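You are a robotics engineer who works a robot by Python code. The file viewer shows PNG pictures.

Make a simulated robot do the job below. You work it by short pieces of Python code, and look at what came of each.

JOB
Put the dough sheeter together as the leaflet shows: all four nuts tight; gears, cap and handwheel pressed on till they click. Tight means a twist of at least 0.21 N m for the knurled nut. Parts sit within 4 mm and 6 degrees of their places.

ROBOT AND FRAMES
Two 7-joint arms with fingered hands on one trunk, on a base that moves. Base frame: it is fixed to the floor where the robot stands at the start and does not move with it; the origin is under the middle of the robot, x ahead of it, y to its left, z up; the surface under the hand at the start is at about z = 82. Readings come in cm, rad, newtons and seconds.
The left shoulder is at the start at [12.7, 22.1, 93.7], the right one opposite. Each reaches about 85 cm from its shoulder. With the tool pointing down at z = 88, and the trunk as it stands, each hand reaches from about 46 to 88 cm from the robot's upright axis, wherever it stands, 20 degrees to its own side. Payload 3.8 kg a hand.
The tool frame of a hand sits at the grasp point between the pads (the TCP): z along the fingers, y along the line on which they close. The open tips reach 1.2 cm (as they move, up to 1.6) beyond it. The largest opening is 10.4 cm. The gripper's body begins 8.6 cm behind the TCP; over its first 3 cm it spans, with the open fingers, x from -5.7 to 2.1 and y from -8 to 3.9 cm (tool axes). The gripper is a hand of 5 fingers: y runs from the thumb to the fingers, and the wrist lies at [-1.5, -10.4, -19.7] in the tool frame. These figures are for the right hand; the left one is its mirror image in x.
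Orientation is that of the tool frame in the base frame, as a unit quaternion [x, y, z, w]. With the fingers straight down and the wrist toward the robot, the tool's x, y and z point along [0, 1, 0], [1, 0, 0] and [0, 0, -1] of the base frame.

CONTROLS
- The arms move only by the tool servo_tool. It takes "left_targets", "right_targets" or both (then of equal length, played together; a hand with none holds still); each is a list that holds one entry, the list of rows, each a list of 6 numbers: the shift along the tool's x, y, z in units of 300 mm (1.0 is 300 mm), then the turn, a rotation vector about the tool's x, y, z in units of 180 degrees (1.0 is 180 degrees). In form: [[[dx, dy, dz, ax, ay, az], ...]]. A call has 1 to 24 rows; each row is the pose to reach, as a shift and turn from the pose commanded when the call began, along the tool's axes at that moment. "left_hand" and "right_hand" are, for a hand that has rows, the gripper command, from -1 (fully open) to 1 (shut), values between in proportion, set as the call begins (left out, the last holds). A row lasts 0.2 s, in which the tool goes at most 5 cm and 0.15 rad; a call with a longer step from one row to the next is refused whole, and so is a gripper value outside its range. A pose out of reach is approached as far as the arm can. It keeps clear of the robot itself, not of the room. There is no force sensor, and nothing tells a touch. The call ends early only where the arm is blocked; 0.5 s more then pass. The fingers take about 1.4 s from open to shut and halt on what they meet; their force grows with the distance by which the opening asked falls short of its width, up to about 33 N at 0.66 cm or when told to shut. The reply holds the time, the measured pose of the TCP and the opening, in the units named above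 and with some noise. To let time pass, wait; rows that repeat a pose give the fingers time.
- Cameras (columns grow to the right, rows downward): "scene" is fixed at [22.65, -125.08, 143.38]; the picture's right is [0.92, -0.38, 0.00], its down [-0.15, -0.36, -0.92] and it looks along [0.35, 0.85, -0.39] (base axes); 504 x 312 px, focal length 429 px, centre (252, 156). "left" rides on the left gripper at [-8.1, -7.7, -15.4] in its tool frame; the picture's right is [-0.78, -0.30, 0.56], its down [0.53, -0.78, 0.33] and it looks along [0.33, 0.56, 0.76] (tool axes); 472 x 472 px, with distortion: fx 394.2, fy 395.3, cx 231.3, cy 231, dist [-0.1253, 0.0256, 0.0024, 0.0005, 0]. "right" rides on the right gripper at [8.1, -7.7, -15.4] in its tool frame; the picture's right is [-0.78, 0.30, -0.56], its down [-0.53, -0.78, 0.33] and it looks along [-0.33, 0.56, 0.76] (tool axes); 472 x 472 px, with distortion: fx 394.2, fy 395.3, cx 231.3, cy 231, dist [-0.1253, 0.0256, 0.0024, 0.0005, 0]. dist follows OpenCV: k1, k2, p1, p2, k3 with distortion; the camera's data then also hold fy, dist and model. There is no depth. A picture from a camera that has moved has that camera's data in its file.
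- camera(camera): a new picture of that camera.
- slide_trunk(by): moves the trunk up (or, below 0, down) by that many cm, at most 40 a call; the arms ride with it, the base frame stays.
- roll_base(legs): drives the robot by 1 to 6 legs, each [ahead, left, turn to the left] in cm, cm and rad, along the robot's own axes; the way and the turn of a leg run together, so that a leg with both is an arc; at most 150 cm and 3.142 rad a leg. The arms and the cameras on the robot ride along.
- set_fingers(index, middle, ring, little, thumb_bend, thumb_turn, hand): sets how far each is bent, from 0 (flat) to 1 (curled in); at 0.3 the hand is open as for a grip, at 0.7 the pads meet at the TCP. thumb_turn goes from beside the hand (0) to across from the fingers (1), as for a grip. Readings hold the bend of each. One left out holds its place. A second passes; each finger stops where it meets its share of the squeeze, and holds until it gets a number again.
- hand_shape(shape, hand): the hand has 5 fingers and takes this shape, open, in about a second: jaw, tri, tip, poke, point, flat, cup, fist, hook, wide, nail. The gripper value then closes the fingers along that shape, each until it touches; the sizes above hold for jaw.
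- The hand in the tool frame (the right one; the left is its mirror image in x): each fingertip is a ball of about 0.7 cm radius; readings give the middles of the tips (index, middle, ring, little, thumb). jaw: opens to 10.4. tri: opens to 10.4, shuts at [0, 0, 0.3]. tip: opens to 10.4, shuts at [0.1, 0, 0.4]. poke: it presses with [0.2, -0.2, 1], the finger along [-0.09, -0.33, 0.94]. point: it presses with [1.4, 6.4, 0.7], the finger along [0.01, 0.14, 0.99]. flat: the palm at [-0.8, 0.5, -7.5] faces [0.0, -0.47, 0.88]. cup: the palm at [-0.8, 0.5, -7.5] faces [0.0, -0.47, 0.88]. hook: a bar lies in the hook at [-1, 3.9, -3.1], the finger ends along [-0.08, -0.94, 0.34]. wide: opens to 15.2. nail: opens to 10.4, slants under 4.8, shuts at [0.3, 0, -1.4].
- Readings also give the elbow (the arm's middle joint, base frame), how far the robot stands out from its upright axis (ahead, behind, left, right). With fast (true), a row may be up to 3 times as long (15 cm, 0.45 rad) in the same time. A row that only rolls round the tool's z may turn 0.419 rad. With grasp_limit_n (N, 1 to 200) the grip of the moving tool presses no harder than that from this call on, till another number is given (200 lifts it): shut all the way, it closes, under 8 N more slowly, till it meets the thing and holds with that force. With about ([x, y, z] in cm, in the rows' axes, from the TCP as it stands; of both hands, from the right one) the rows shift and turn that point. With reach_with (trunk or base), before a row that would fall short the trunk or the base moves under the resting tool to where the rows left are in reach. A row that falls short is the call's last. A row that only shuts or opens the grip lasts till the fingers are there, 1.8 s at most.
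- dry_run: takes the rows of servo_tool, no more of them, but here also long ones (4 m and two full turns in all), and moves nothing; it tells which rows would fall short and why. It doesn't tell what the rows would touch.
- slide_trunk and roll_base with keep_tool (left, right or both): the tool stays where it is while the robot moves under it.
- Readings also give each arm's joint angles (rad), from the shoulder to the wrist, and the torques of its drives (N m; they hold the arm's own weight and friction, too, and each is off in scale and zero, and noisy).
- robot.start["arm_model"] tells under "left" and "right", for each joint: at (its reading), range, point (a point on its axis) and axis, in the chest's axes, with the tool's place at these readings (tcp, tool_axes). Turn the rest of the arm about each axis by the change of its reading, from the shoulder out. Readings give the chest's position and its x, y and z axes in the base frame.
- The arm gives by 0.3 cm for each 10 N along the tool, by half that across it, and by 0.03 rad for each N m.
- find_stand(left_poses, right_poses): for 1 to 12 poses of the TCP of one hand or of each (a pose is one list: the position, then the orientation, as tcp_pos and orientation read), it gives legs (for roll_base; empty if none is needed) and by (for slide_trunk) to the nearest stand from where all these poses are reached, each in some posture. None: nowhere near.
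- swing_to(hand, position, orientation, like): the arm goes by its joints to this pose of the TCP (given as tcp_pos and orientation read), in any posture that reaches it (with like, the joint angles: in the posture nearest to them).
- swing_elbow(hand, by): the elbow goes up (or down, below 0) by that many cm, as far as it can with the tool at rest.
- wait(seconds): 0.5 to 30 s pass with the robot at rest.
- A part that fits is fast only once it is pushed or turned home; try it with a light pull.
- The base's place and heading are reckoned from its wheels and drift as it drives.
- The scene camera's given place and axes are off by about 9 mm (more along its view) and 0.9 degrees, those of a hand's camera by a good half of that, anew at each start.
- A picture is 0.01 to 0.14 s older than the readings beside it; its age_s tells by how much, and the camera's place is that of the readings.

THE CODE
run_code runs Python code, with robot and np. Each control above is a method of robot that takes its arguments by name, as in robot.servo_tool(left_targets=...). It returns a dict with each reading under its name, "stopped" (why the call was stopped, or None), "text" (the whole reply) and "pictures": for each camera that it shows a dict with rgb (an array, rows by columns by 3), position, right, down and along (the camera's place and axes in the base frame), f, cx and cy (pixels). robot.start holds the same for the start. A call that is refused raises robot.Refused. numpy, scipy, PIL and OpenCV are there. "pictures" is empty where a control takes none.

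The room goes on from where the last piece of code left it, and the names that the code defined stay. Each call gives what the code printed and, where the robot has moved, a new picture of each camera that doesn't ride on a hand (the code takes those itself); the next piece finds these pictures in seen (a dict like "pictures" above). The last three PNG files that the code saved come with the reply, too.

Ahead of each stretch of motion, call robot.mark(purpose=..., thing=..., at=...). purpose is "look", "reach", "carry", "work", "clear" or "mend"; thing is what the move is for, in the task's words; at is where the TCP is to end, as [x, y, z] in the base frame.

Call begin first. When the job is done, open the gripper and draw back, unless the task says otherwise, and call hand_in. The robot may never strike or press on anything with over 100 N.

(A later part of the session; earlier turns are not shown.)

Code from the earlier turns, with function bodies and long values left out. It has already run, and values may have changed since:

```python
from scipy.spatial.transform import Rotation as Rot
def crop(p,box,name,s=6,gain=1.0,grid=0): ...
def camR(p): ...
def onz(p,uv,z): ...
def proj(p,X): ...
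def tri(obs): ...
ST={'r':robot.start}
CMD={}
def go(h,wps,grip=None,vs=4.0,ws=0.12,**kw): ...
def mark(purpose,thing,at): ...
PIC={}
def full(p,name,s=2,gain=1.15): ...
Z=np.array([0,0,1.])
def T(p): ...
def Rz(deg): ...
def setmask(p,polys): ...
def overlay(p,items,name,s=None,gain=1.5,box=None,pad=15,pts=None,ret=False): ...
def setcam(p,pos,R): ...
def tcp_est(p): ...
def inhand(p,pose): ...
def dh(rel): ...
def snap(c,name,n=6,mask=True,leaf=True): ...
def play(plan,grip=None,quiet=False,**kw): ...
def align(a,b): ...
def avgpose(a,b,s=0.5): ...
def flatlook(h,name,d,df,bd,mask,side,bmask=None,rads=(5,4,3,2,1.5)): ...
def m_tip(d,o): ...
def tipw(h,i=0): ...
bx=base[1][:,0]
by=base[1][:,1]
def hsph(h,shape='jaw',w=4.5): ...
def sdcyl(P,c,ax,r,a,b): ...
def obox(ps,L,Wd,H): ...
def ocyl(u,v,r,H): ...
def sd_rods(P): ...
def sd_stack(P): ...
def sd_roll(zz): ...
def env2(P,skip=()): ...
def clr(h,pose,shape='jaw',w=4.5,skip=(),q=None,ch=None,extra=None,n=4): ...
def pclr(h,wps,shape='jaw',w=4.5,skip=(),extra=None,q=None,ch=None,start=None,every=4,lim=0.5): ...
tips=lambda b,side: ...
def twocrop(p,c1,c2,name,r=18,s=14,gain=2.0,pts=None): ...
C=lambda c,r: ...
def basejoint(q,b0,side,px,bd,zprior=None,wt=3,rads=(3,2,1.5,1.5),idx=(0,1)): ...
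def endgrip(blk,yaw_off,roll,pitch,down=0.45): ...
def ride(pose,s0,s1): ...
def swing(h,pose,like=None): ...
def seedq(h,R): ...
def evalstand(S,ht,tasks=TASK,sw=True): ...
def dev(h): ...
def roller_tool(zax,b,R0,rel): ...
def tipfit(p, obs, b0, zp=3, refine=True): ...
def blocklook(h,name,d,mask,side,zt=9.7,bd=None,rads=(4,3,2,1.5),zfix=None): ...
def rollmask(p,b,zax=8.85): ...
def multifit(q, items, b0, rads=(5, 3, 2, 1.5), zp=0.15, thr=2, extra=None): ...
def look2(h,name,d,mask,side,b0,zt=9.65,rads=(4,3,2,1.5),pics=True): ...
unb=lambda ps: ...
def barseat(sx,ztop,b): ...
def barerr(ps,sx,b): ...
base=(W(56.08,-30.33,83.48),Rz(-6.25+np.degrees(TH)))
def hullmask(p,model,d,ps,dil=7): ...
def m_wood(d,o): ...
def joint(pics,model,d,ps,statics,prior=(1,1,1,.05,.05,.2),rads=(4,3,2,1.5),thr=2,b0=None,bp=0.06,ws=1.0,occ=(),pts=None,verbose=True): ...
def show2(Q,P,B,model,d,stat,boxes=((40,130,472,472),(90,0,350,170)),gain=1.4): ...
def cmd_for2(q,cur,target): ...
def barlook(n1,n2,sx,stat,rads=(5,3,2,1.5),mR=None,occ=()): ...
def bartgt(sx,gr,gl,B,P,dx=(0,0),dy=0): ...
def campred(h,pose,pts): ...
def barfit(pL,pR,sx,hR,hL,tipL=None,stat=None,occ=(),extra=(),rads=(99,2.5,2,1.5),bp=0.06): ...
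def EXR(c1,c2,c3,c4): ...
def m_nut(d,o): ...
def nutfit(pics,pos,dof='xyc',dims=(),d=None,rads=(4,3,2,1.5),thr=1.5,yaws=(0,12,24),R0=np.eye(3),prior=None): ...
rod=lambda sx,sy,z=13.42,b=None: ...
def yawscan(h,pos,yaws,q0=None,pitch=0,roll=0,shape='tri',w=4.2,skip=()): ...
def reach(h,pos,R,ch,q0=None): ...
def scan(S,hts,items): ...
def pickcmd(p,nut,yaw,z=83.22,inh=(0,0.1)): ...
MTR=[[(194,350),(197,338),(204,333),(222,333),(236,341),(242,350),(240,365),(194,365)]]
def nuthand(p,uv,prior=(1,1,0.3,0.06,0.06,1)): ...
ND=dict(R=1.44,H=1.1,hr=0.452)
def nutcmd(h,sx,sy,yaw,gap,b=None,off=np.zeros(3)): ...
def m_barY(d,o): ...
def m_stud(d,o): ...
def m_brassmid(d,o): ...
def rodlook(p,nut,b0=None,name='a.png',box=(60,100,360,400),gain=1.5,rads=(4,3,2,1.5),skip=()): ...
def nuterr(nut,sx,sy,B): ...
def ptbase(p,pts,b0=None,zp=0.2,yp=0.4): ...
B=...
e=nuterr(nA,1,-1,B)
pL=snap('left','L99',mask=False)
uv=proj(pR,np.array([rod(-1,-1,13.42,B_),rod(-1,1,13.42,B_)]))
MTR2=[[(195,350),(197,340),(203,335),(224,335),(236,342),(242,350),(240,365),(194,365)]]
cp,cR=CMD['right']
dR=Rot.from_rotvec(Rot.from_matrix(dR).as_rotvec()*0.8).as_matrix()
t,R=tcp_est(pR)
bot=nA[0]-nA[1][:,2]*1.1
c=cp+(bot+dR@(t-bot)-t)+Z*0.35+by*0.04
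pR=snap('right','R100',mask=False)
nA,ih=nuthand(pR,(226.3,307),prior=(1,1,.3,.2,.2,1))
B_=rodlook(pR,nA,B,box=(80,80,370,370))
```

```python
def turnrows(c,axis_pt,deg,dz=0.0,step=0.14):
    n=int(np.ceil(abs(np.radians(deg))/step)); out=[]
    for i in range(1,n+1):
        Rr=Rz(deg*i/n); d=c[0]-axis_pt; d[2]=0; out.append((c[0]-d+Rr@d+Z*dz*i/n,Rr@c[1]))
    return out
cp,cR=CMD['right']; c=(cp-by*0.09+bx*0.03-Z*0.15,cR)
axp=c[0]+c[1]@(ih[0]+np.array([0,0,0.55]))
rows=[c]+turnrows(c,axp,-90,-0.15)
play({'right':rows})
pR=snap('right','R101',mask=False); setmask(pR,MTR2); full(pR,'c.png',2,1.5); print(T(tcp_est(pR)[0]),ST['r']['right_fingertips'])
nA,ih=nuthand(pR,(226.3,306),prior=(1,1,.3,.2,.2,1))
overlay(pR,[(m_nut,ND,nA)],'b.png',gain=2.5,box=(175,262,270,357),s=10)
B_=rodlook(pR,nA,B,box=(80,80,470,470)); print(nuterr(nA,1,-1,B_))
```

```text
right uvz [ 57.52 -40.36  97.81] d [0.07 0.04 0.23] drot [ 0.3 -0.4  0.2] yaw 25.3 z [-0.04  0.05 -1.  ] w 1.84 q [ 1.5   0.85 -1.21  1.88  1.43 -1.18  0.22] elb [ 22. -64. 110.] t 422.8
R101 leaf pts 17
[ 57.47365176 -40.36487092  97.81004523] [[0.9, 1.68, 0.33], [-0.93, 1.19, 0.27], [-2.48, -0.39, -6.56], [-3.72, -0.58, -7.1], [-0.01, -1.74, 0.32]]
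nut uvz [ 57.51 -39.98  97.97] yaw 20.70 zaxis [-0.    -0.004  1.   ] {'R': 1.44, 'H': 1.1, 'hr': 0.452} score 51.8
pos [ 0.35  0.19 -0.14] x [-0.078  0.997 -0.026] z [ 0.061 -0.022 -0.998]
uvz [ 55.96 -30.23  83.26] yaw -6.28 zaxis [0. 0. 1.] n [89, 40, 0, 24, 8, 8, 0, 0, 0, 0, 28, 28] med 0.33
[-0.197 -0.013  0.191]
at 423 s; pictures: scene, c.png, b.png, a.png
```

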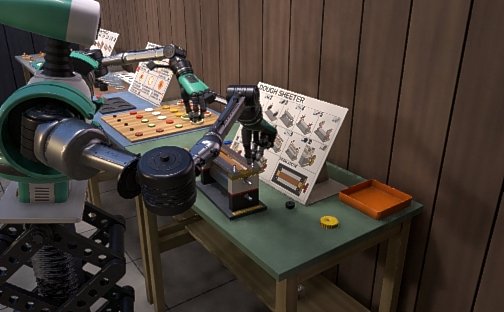

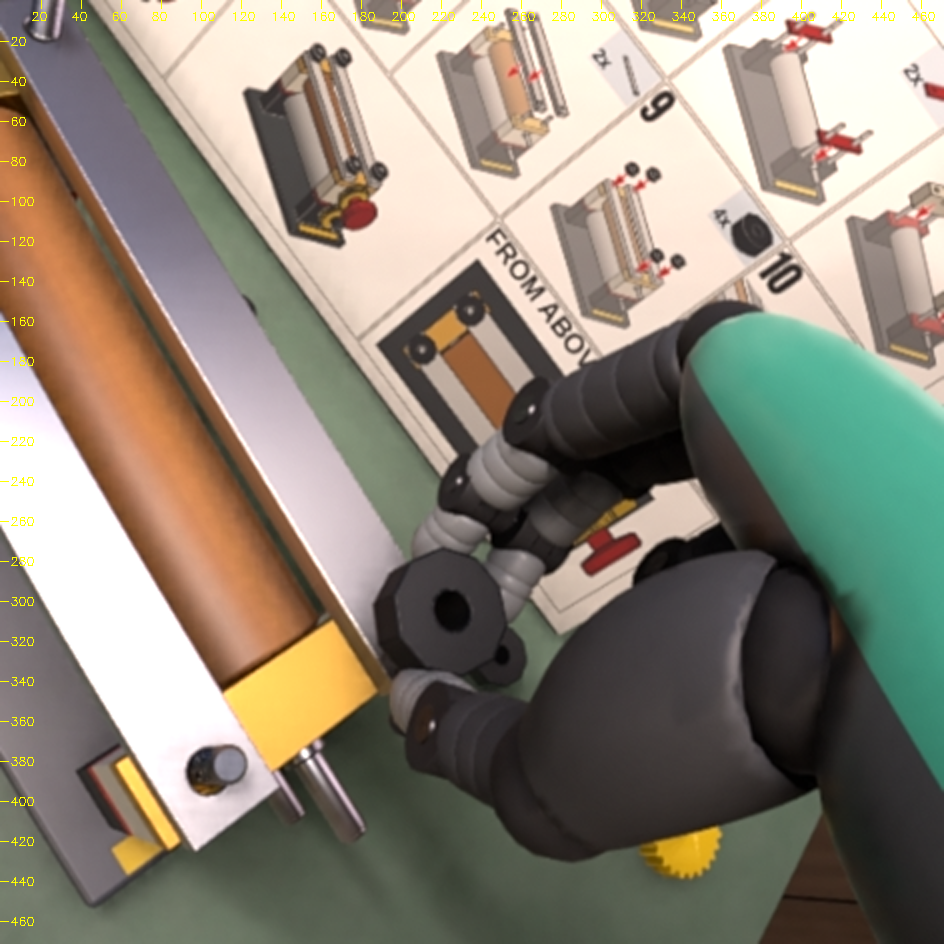

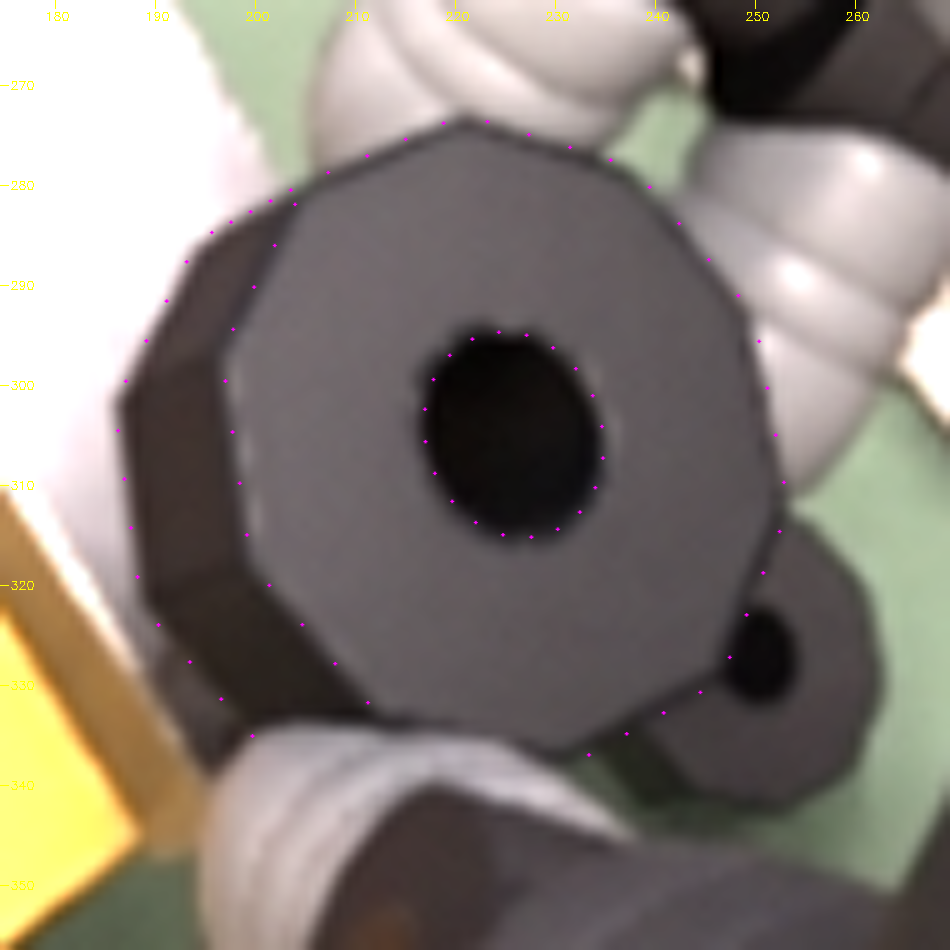

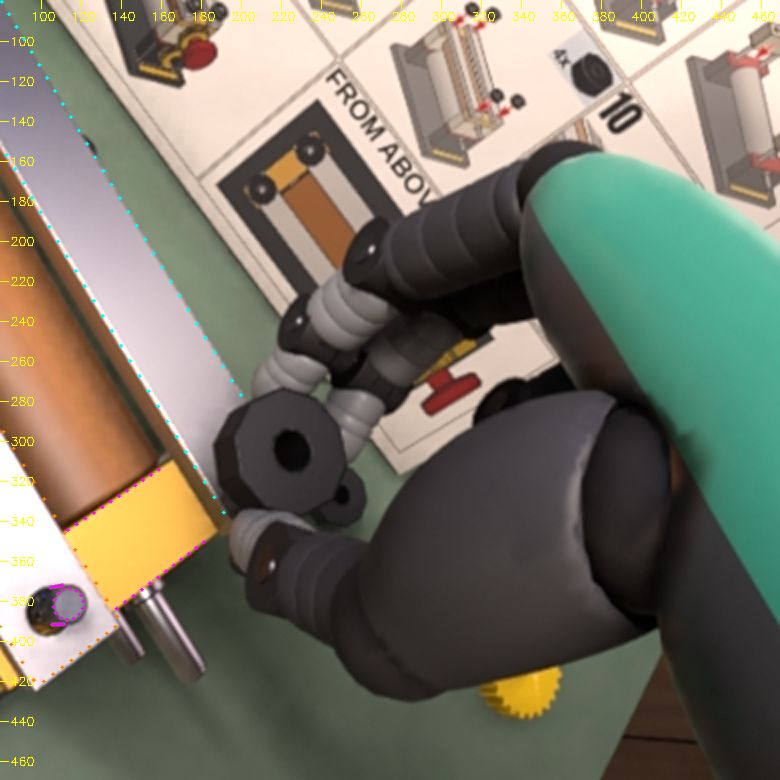

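```python
pL=snap('left','L101',mask=False); crop(pL,(165,0,265,70),'a.png',10,3.0,grid=5); crop(PIC['L97'],(165,0,265,70),'b.png',10,3.0,grid=5)
S=snap('scene','S101',n=10); crop(S,(225,135,290,200),'c.png',14,2.0,grid=10)
```

```text
L101 leaf pts 13
at 423 s; pictures: a.png, b.png, c.png
```

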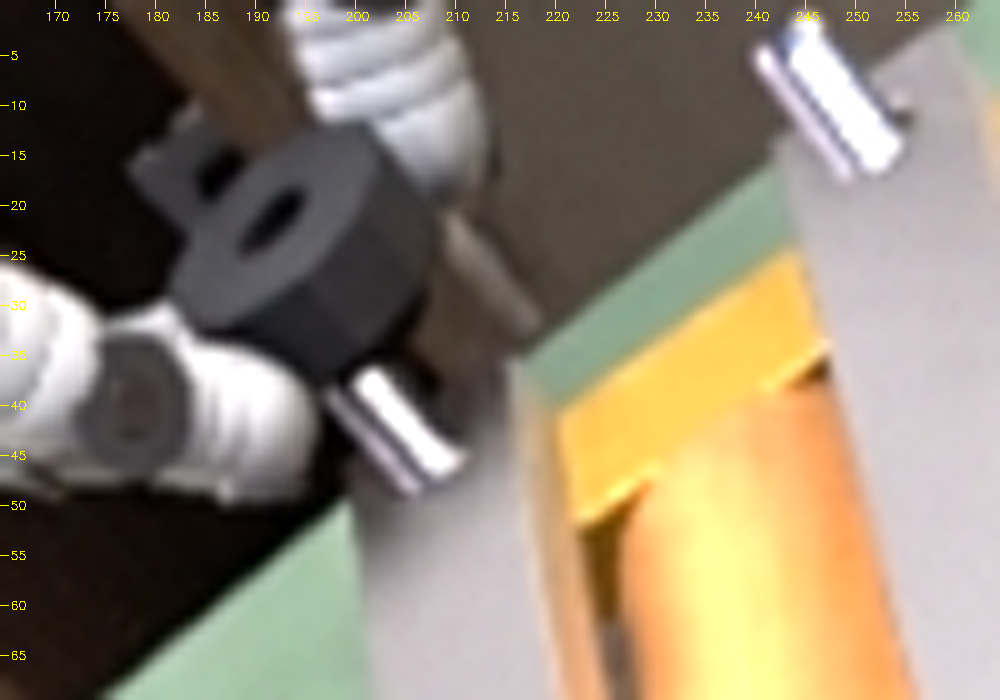

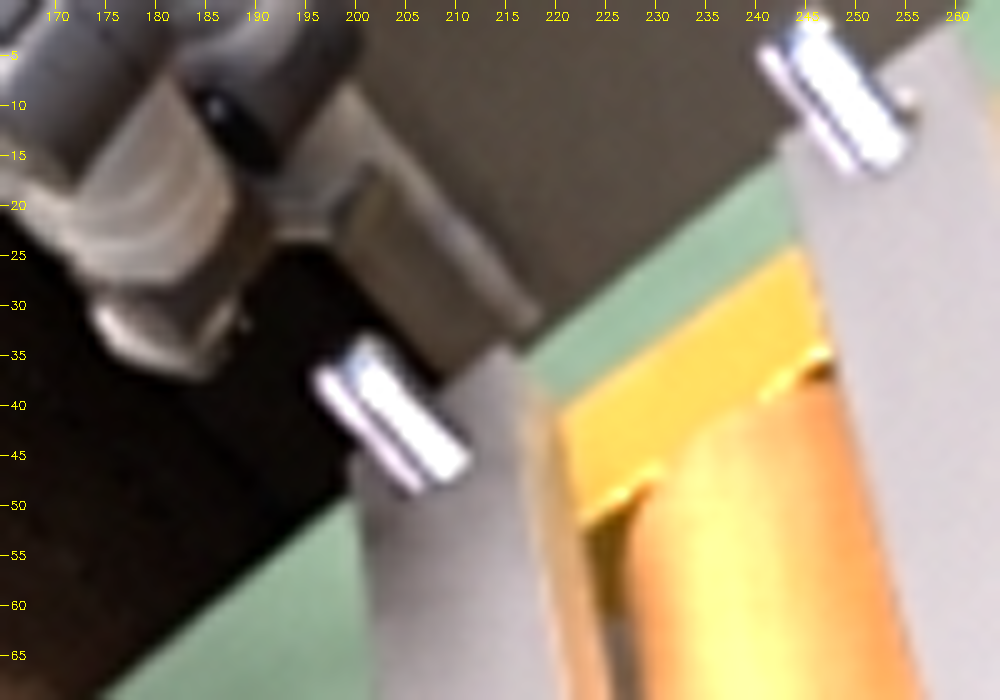

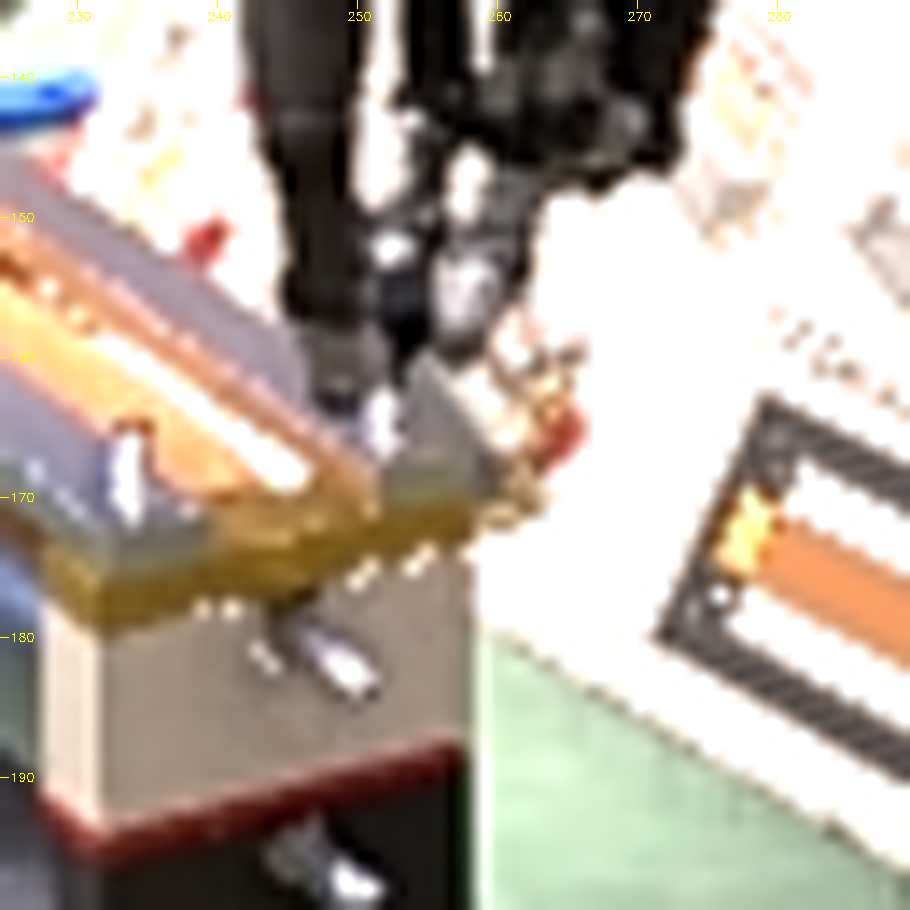

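```python
def inbase(p,B):
    q=dict(p); Rm=base[1]@B[1].T; setcam(q,base[0]+Rm@(np.array(p['position'])-B[0]),Rm@camR(p)); return q
twocrop(pL,(219,176),(283,140),'c.png',r=18,s=12,gain=1.5)
crop(pR,(90,360,140,410),'a.png',16,1.0,grid=5); crop(pR,(0,0,50,50),'b.png',16,1.5,grid=5)
BL=ptbase(pL,[((2.8,-9.5,13.42),(197.7,34.5),1),((-2.8,-9.5,13.42),(241.3,2.0),1),((2.8,9.5,13.42),(214.5,172.3),1),((-2.8,9.5,13.42),(279.3,135.2),1),((2.8,-9.5,11.9),(207.7,46.8),0.7)])
X,res=tri([(inbase(pL,BL),(191.7,21.4)),(inbase(pR,B_),(225.6,305.2))]); print(base[1].T@(X-rod(1,-1)),res)
print(proj(pR,np.array([rod(-1,-1,13.42,B_),rod(1,1,11.9,B_),rod(1,1,13.42,B_)])))
```

```text
uvz [ 56.13 -29.99  83.47] yaw -5.73 zaxis [0. 0. 1.] [ 0.   0.8  0.8  0.  -0.2  0.2 -0.1 -0.3 -0.6 -1.  -0.   0.5]
[-0.4737852  0.0290821  1.6115803] [0.05 0.05]
[[113.89664924 381.59926357]
 [ 21.92931268  14.59326811]
 [ 24.91296138  -7.34827768]]
at 423 s; pictures: c.png, a.png, b.png
```

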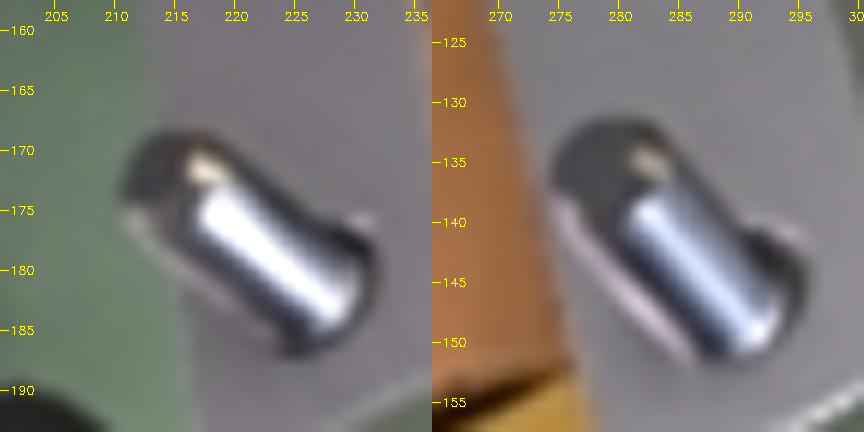

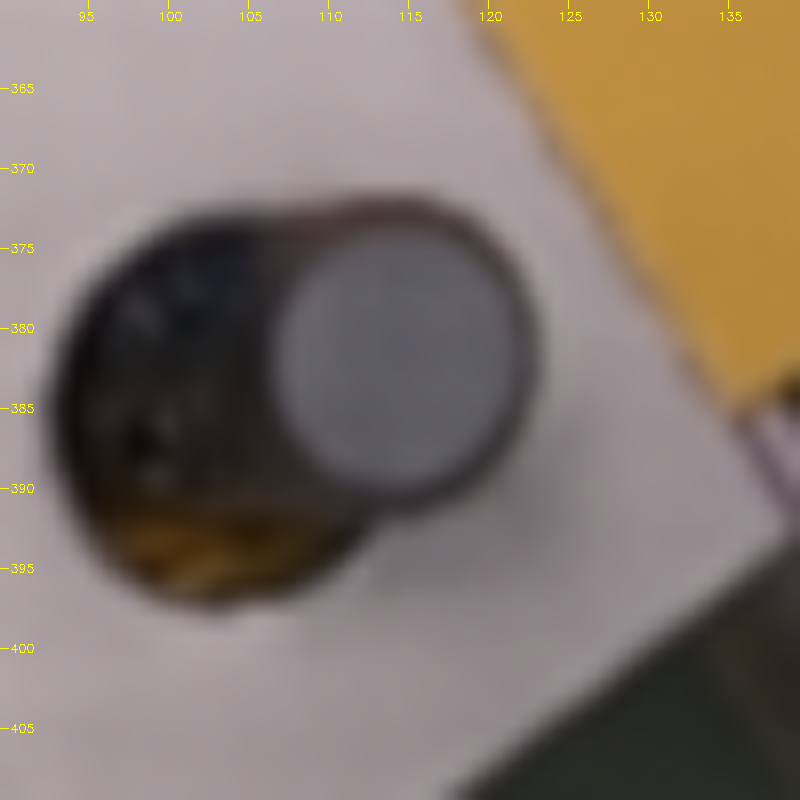

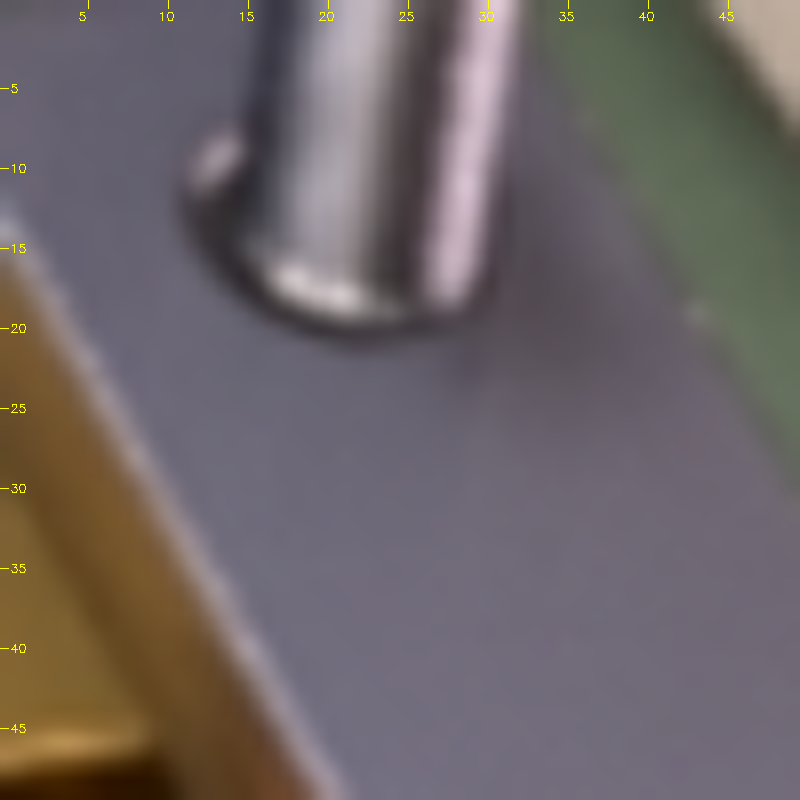

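```python
ND=dict(R=1.40,H=1.07,hr=0.44); NH=1.5
def nuterr(nut,sx,sy,B): return (B[1].T@(nut[0]-nut[1][:,2]*NH-rod(sx,sy,13.42,B))).round(3)
def nuthand(p,uv,prior=(1,1,1,0.2,0.2,1)):
    t,R=tcp_est(p); n_,d_=nutfit([p],onz(p,uv,t[2]+0.4),dof='xyzabc',prior=prior); ih=inhand(p,n_); print(dh(ih)); return n_,ih
setmask(pR,MTR2); nA,ih=nuthand(pR,(225.6,305.2))
BR=ptbase(pR,[((-2.8,-9.5,13.42),(114.2,381.8),1),((2.8,9.5,11.9),(22.5,13.8),0.7)],B_); print(nuterr(nA,1,-1,B_),nuterr(nA,1,-1,BR))
BL=ptbase(pL,[((2.8,-9.5,13.42),(198.0,34.4),1),((-2.8,-9.5,13.42),(241.8,2.0),1),((2.8,9.5,13.42),(213.7,172.0),1),((-2.8,9.5,13.42),(278.5,134.9),1),((2.8,-9.5,11.9),(207.7,46.2),0.7)])
X,res=tri([(inbase(pL,BL),(191.7,21.4)),(inbase(pR,BR),(225.6,305.2))]); print(base[1].T@(X-rod(1,-1)),res)
# nut B on the table, seen low from the left camera and the scene camera
crop(S,(275,192,305,217),'a.png',30,1.8,grid=5); crop(pL,(185,105,225,145),'b.png',20,2.5,grid=5)
```

```text
nut uvz [ 57.27 -39.89  98.38] yaw 20.66 zaxis [-0.001 -0.004  1.   ] {'R': 1.4, 'H': 1.07, 'hr': 0.44} score 51.8
pos [ 0.55  0.   -0.53] x [-0.078  0.997 -0.027] z [ 0.062 -0.022 -0.998]
uvz [ 55.96 -30.24  83.32] yaw -6.36 zaxis [0. 0. 1.] [ 0.  -0.  -0.   0.   0.1 -0.1]
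[-0.443  0.046  0.2  ] [-0.435  0.058  0.136]
uvz [ 56.16 -30.1   83.42] yaw -5.97 zaxis [0. 0. 1.] [-0.   0.6  0.5 -0.1  0.   0.1 -0.1 -0.1 -0.5 -0.8 -0.1  0.3]
[-0.46462065  0.04742724  1.60062886] [0.02 0.02]
at 423 s; pictures: a.png, b.png
```

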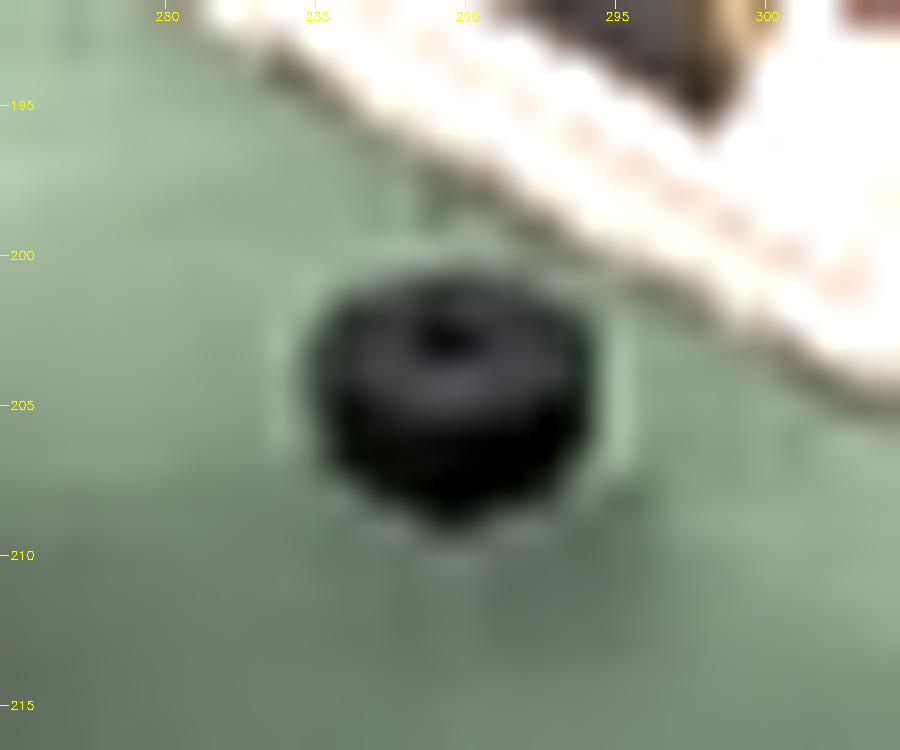

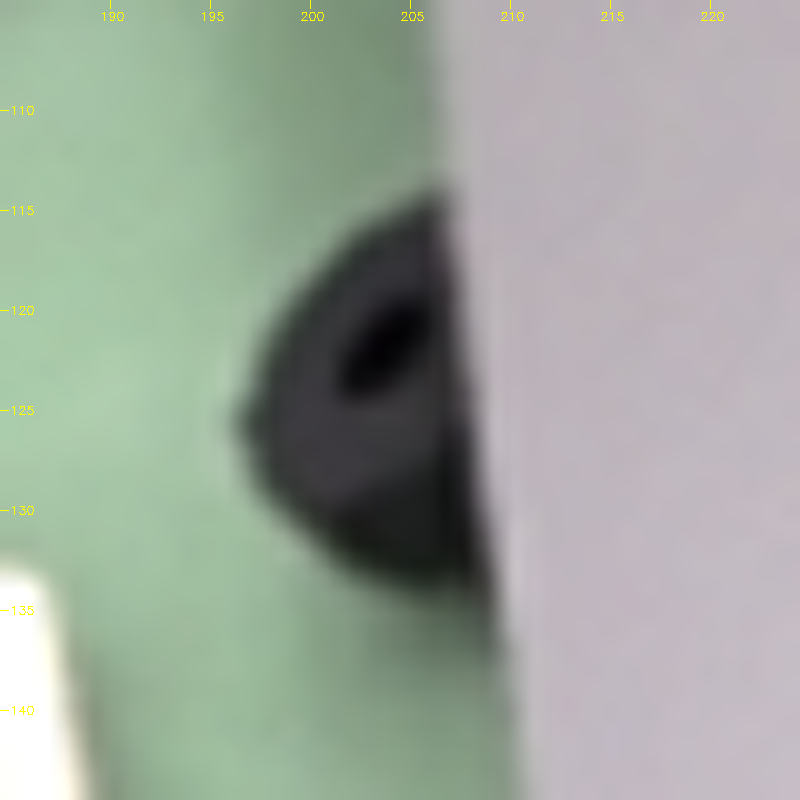

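```python
NH=1.6
cp,cR=CMD['right']; a=cp+Z*0.6; b_=a+bx*0.43-by*0.05
mark('mend','knurled nut',b_-Z*1)
go('right',[(a,cR,0.3),(b_,cR,0.25)])
pR=snap('right','R102',mask=False); setmask(pR,MTR2); nA,ih=nuthand(pR,(225.6,305.2)); print(T(tcp_est(pR)[0]),ST['r']['right_fingertips'])
B_=rodlook(pR,nA,B_,box=(60,200,330,470)); print(nuterr(nA,1,-1,B_))
pL=snap('left','L102',mask=False); crop(pL,(165,0,265,70),'b.png',10,3.0,grid=5)
```

```text
right uvz [ 58.12 -40.36  98.24] d [0.25 0.13 0.06] drot [ 0.1 -0.1  0.2] yaw 25.3 z [-0.05  0.05 -1.  ] w 1.83 q [ 1.52  0.83 -1.21  1.86  1.43 -1.19  0.22] elb [ 23. -64. 110.] t 423.9
R102 leaf pts 19
nut uvz [ 57.84 -39.99  98.6 ] yaw 20.35 zaxis [-0.     0.021  1.   ] {'R': 1.4, 'H': 1.07, 'hr': 0.44} score 52.7
pos [ 0.57  0.02 -0.45] x [-0.084  0.996 -0.024] z [ 0.082 -0.017 -0.996]
[ 58.04227781 -40.49162349  98.113476  ] [[0.9, 1.68, 0.33], [-0.93, 1.19, 0.27], [-2.48, -0.39, -6.56], [-3.72, -0.58, -7.1], [0.01, -1.88, 0.29]]
uvz [ 55.95 -30.28  83.43] yaw -6.11 zaxis [0. 0. 1.] n [88, 49, 0, 24, 7, 7, 0, 0, 0, 0, 28, 28] med 0.31
[0.114 0.011 0.156]
L102 leaf pts 13
at 424 s; pictures: scene, a.png, b.png
```

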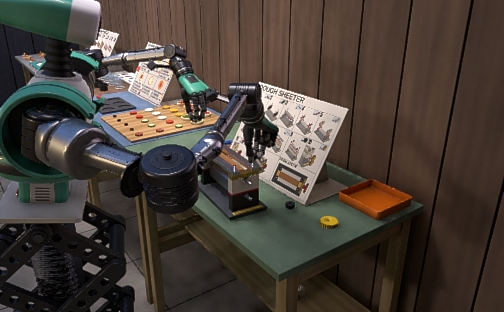

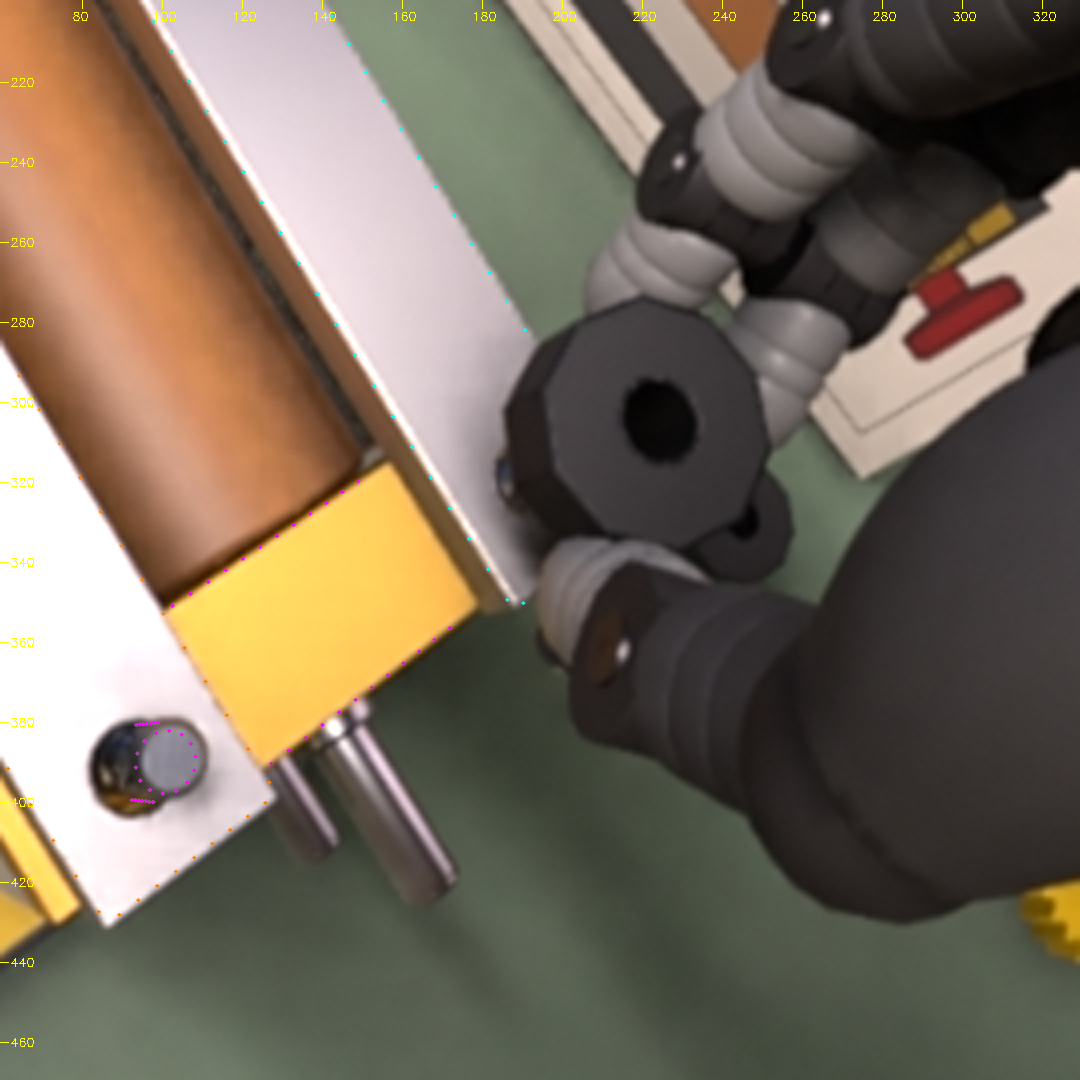

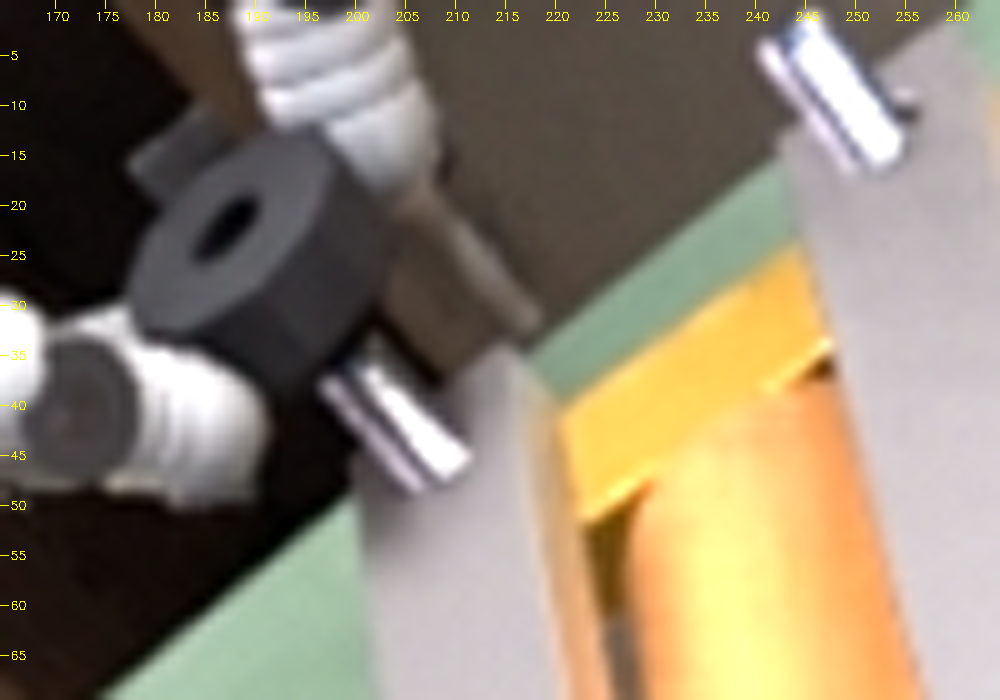

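```python
cp,cR=CMD['right']; a=cp-bx*0.06-Z*0.1
mark('carry','knurled nut',a-Z*0.8)
go('right',[(a,cR,0.3),(a-Z*0.75,cR,0.19)])
pR=snap('right','R103',mask=False); setmask(pR,MTR2); nA,ih=nuthand(pR,(225.6,305.2)); print(T(tcp_est(pR)[0]),ST['r']['right_fingertips'])
B_=rodlook(pR,nA,B_,box=(60,200,330,470)); print(nuterr(nA,1,-1,B_))
pL=snap('left','L103',mask=False); crop(pL,(165,0,265,70),'b.png',10,3.0,grid=5)
```

```text
right uvz [ 57.92 -40.59  97.38] d [ 0.1  -0.11  0.05] drot [ 0.  -0.2  0.2] yaw 25.3 z [-0.05  0.05 -1.  ] w 1.84 q [ 1.5   0.84 -1.21  1.86  1.42 -1.18  0.21] elb [ 22. -64. 110.] t 425.2
R103 leaf pts 17
nut uvz [ 57.8  -40.06  97.81] yaw 20.22 zaxis [-0.005  0.007  1.   ] {'R': 1.4, 'H': 1.07, 'hr': 0.44} score 48.5
pos [ 0.57  0.03 -0.46] x [-0.086  0.996 -0.032] z [ 0.072 -0.025 -0.997]
[ 57.98724501 -40.56819556  97.31591858] [[0.9, 1.68, 0.33], [-0.93, 1.19, 0.27], [-2.48, -0.39, -6.56], [-3.72, -0.58, -7.1], [0.06, -1.78, 0.32]]
uvz [ 55.97 -30.24  83.51] yaw -5.94 zaxis [0. 0. 1.] n [84, 50, 0, 24, 0, 0, 0, 0, 0, 0, 28, 28] med 0.32
[ 0.037 -0.084 -0.718]
L103 leaf pts 12
at 425 s; pictures: scene, a.png, b.png
```

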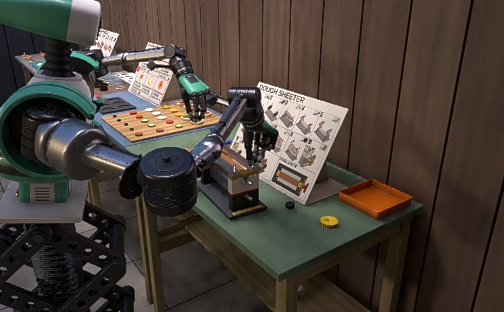

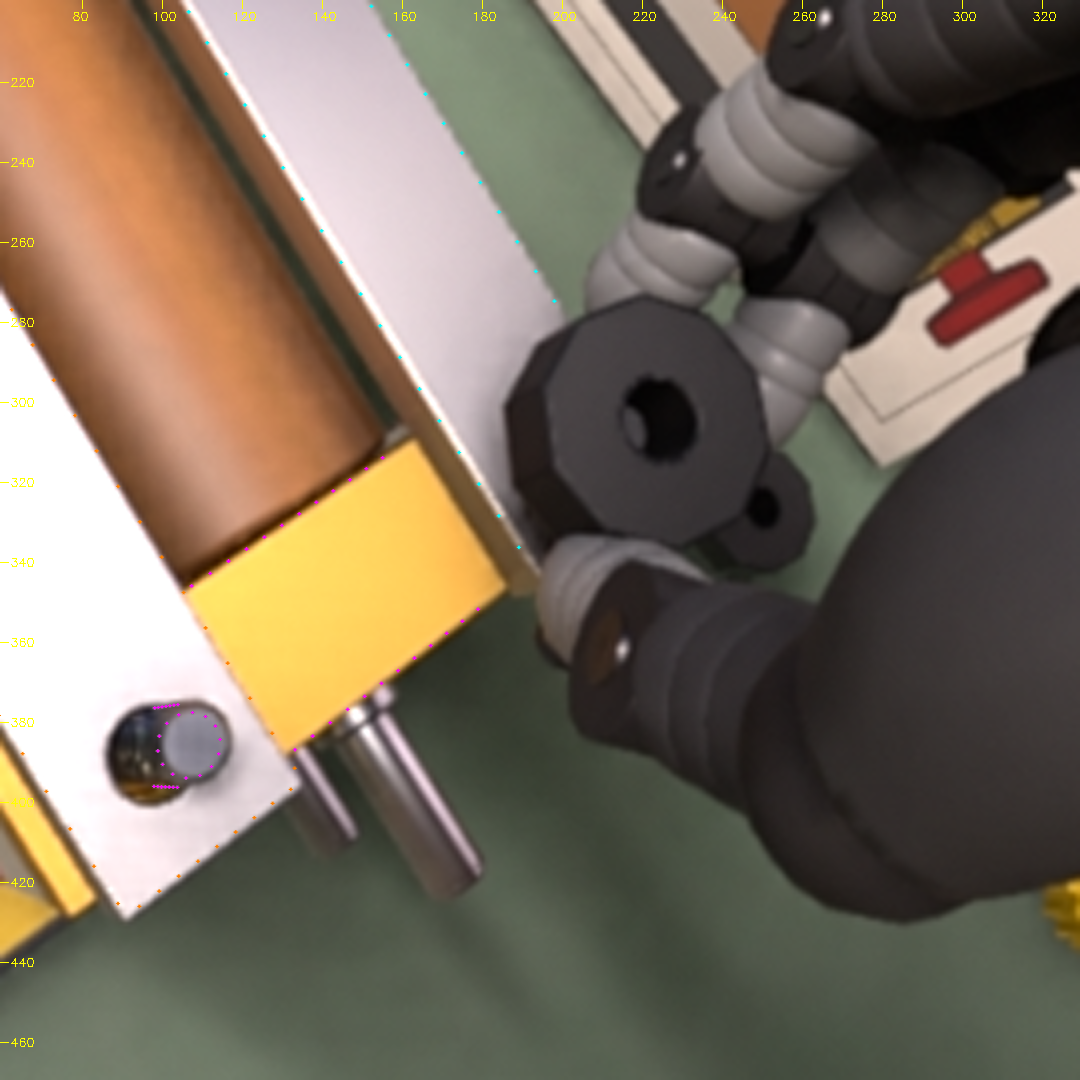

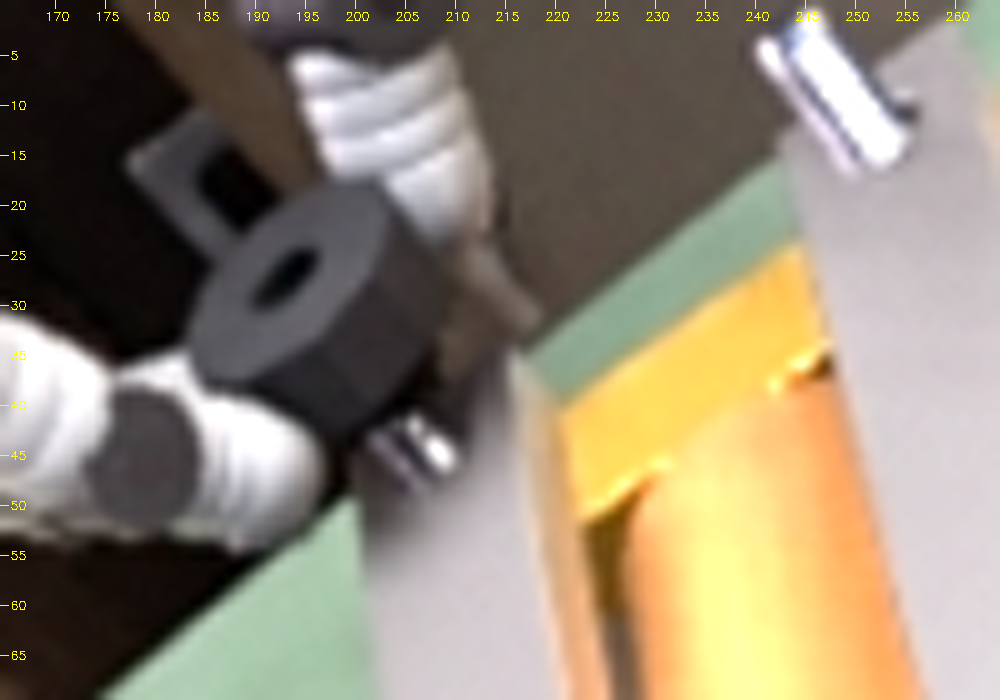

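```python
cp,cR=CMD['right']; a=cp+by*0.05-Z*0.7
go('right',[(a,cR,0.18)])
pR=snap('right','R104',mask=False); setmask(pR,MTR2); nA,ih=nuthand(pR,(225.6,305.2)); print(T(tcp_est(pR)[0]),ST['r']['right_fingertips'])
B_=rodlook(pR,nA,B_,box=(60,200,330,470)); print(nuterr(nA,1,-1,B_))
pL=snap('left','L104',mask=False); crop(pL,(165,0,265,70),'b.png',10,3.0,grid=5); crop(pR,(195,270,260,340),'c.png',12,2.0,grid=5)
```

```text
right uvz [ 57.95 -40.5   96.72] d [ 0.13 -0.06  0.09] drot [ 0.1 -0.3  0.1] yaw 25.1 z [-0.05  0.05 -1.  ] w 1.84 q [ 1.48  0.84 -1.22  1.87  1.41 -1.16  0.22] elb [ 22. -64. 110.] t 426.1
R104 leaf pts 17
nut uvz [ 57.79 -40.14  97.23] yaw 22.12 zaxis [-0.004 -0.041  0.999] {'R': 1.4, 'H': 1.07, 'hr': 0.44} score 47.8
pos [ 0.47  0.06 -0.43] x [-0.049  0.998 -0.045] z [ 0.029 -0.044 -0.999]
[ 57.91532088 -40.57301833  96.76430242] [[0.9, 1.68, 0.33], [-0.91, 1.29, 0.24], [-2.48, -0.39, -6.56], [-3.72, -0.58, -7.1], [0.05, -1.76, 0.21]]
uvz [ 55.87 -30.32  83.51] yaw -6.02 zaxis [0. 0. 1.] n [81, 51, 0, 24, 0, 0, 0, 0, 0, 0, 28, 28] med 0.25
[ 1.44e-01  1.00e-03 -1.30e+00]
L104 leaf pts 12
at 426 s; pictures: scene, a.png, b.png, c.png
```

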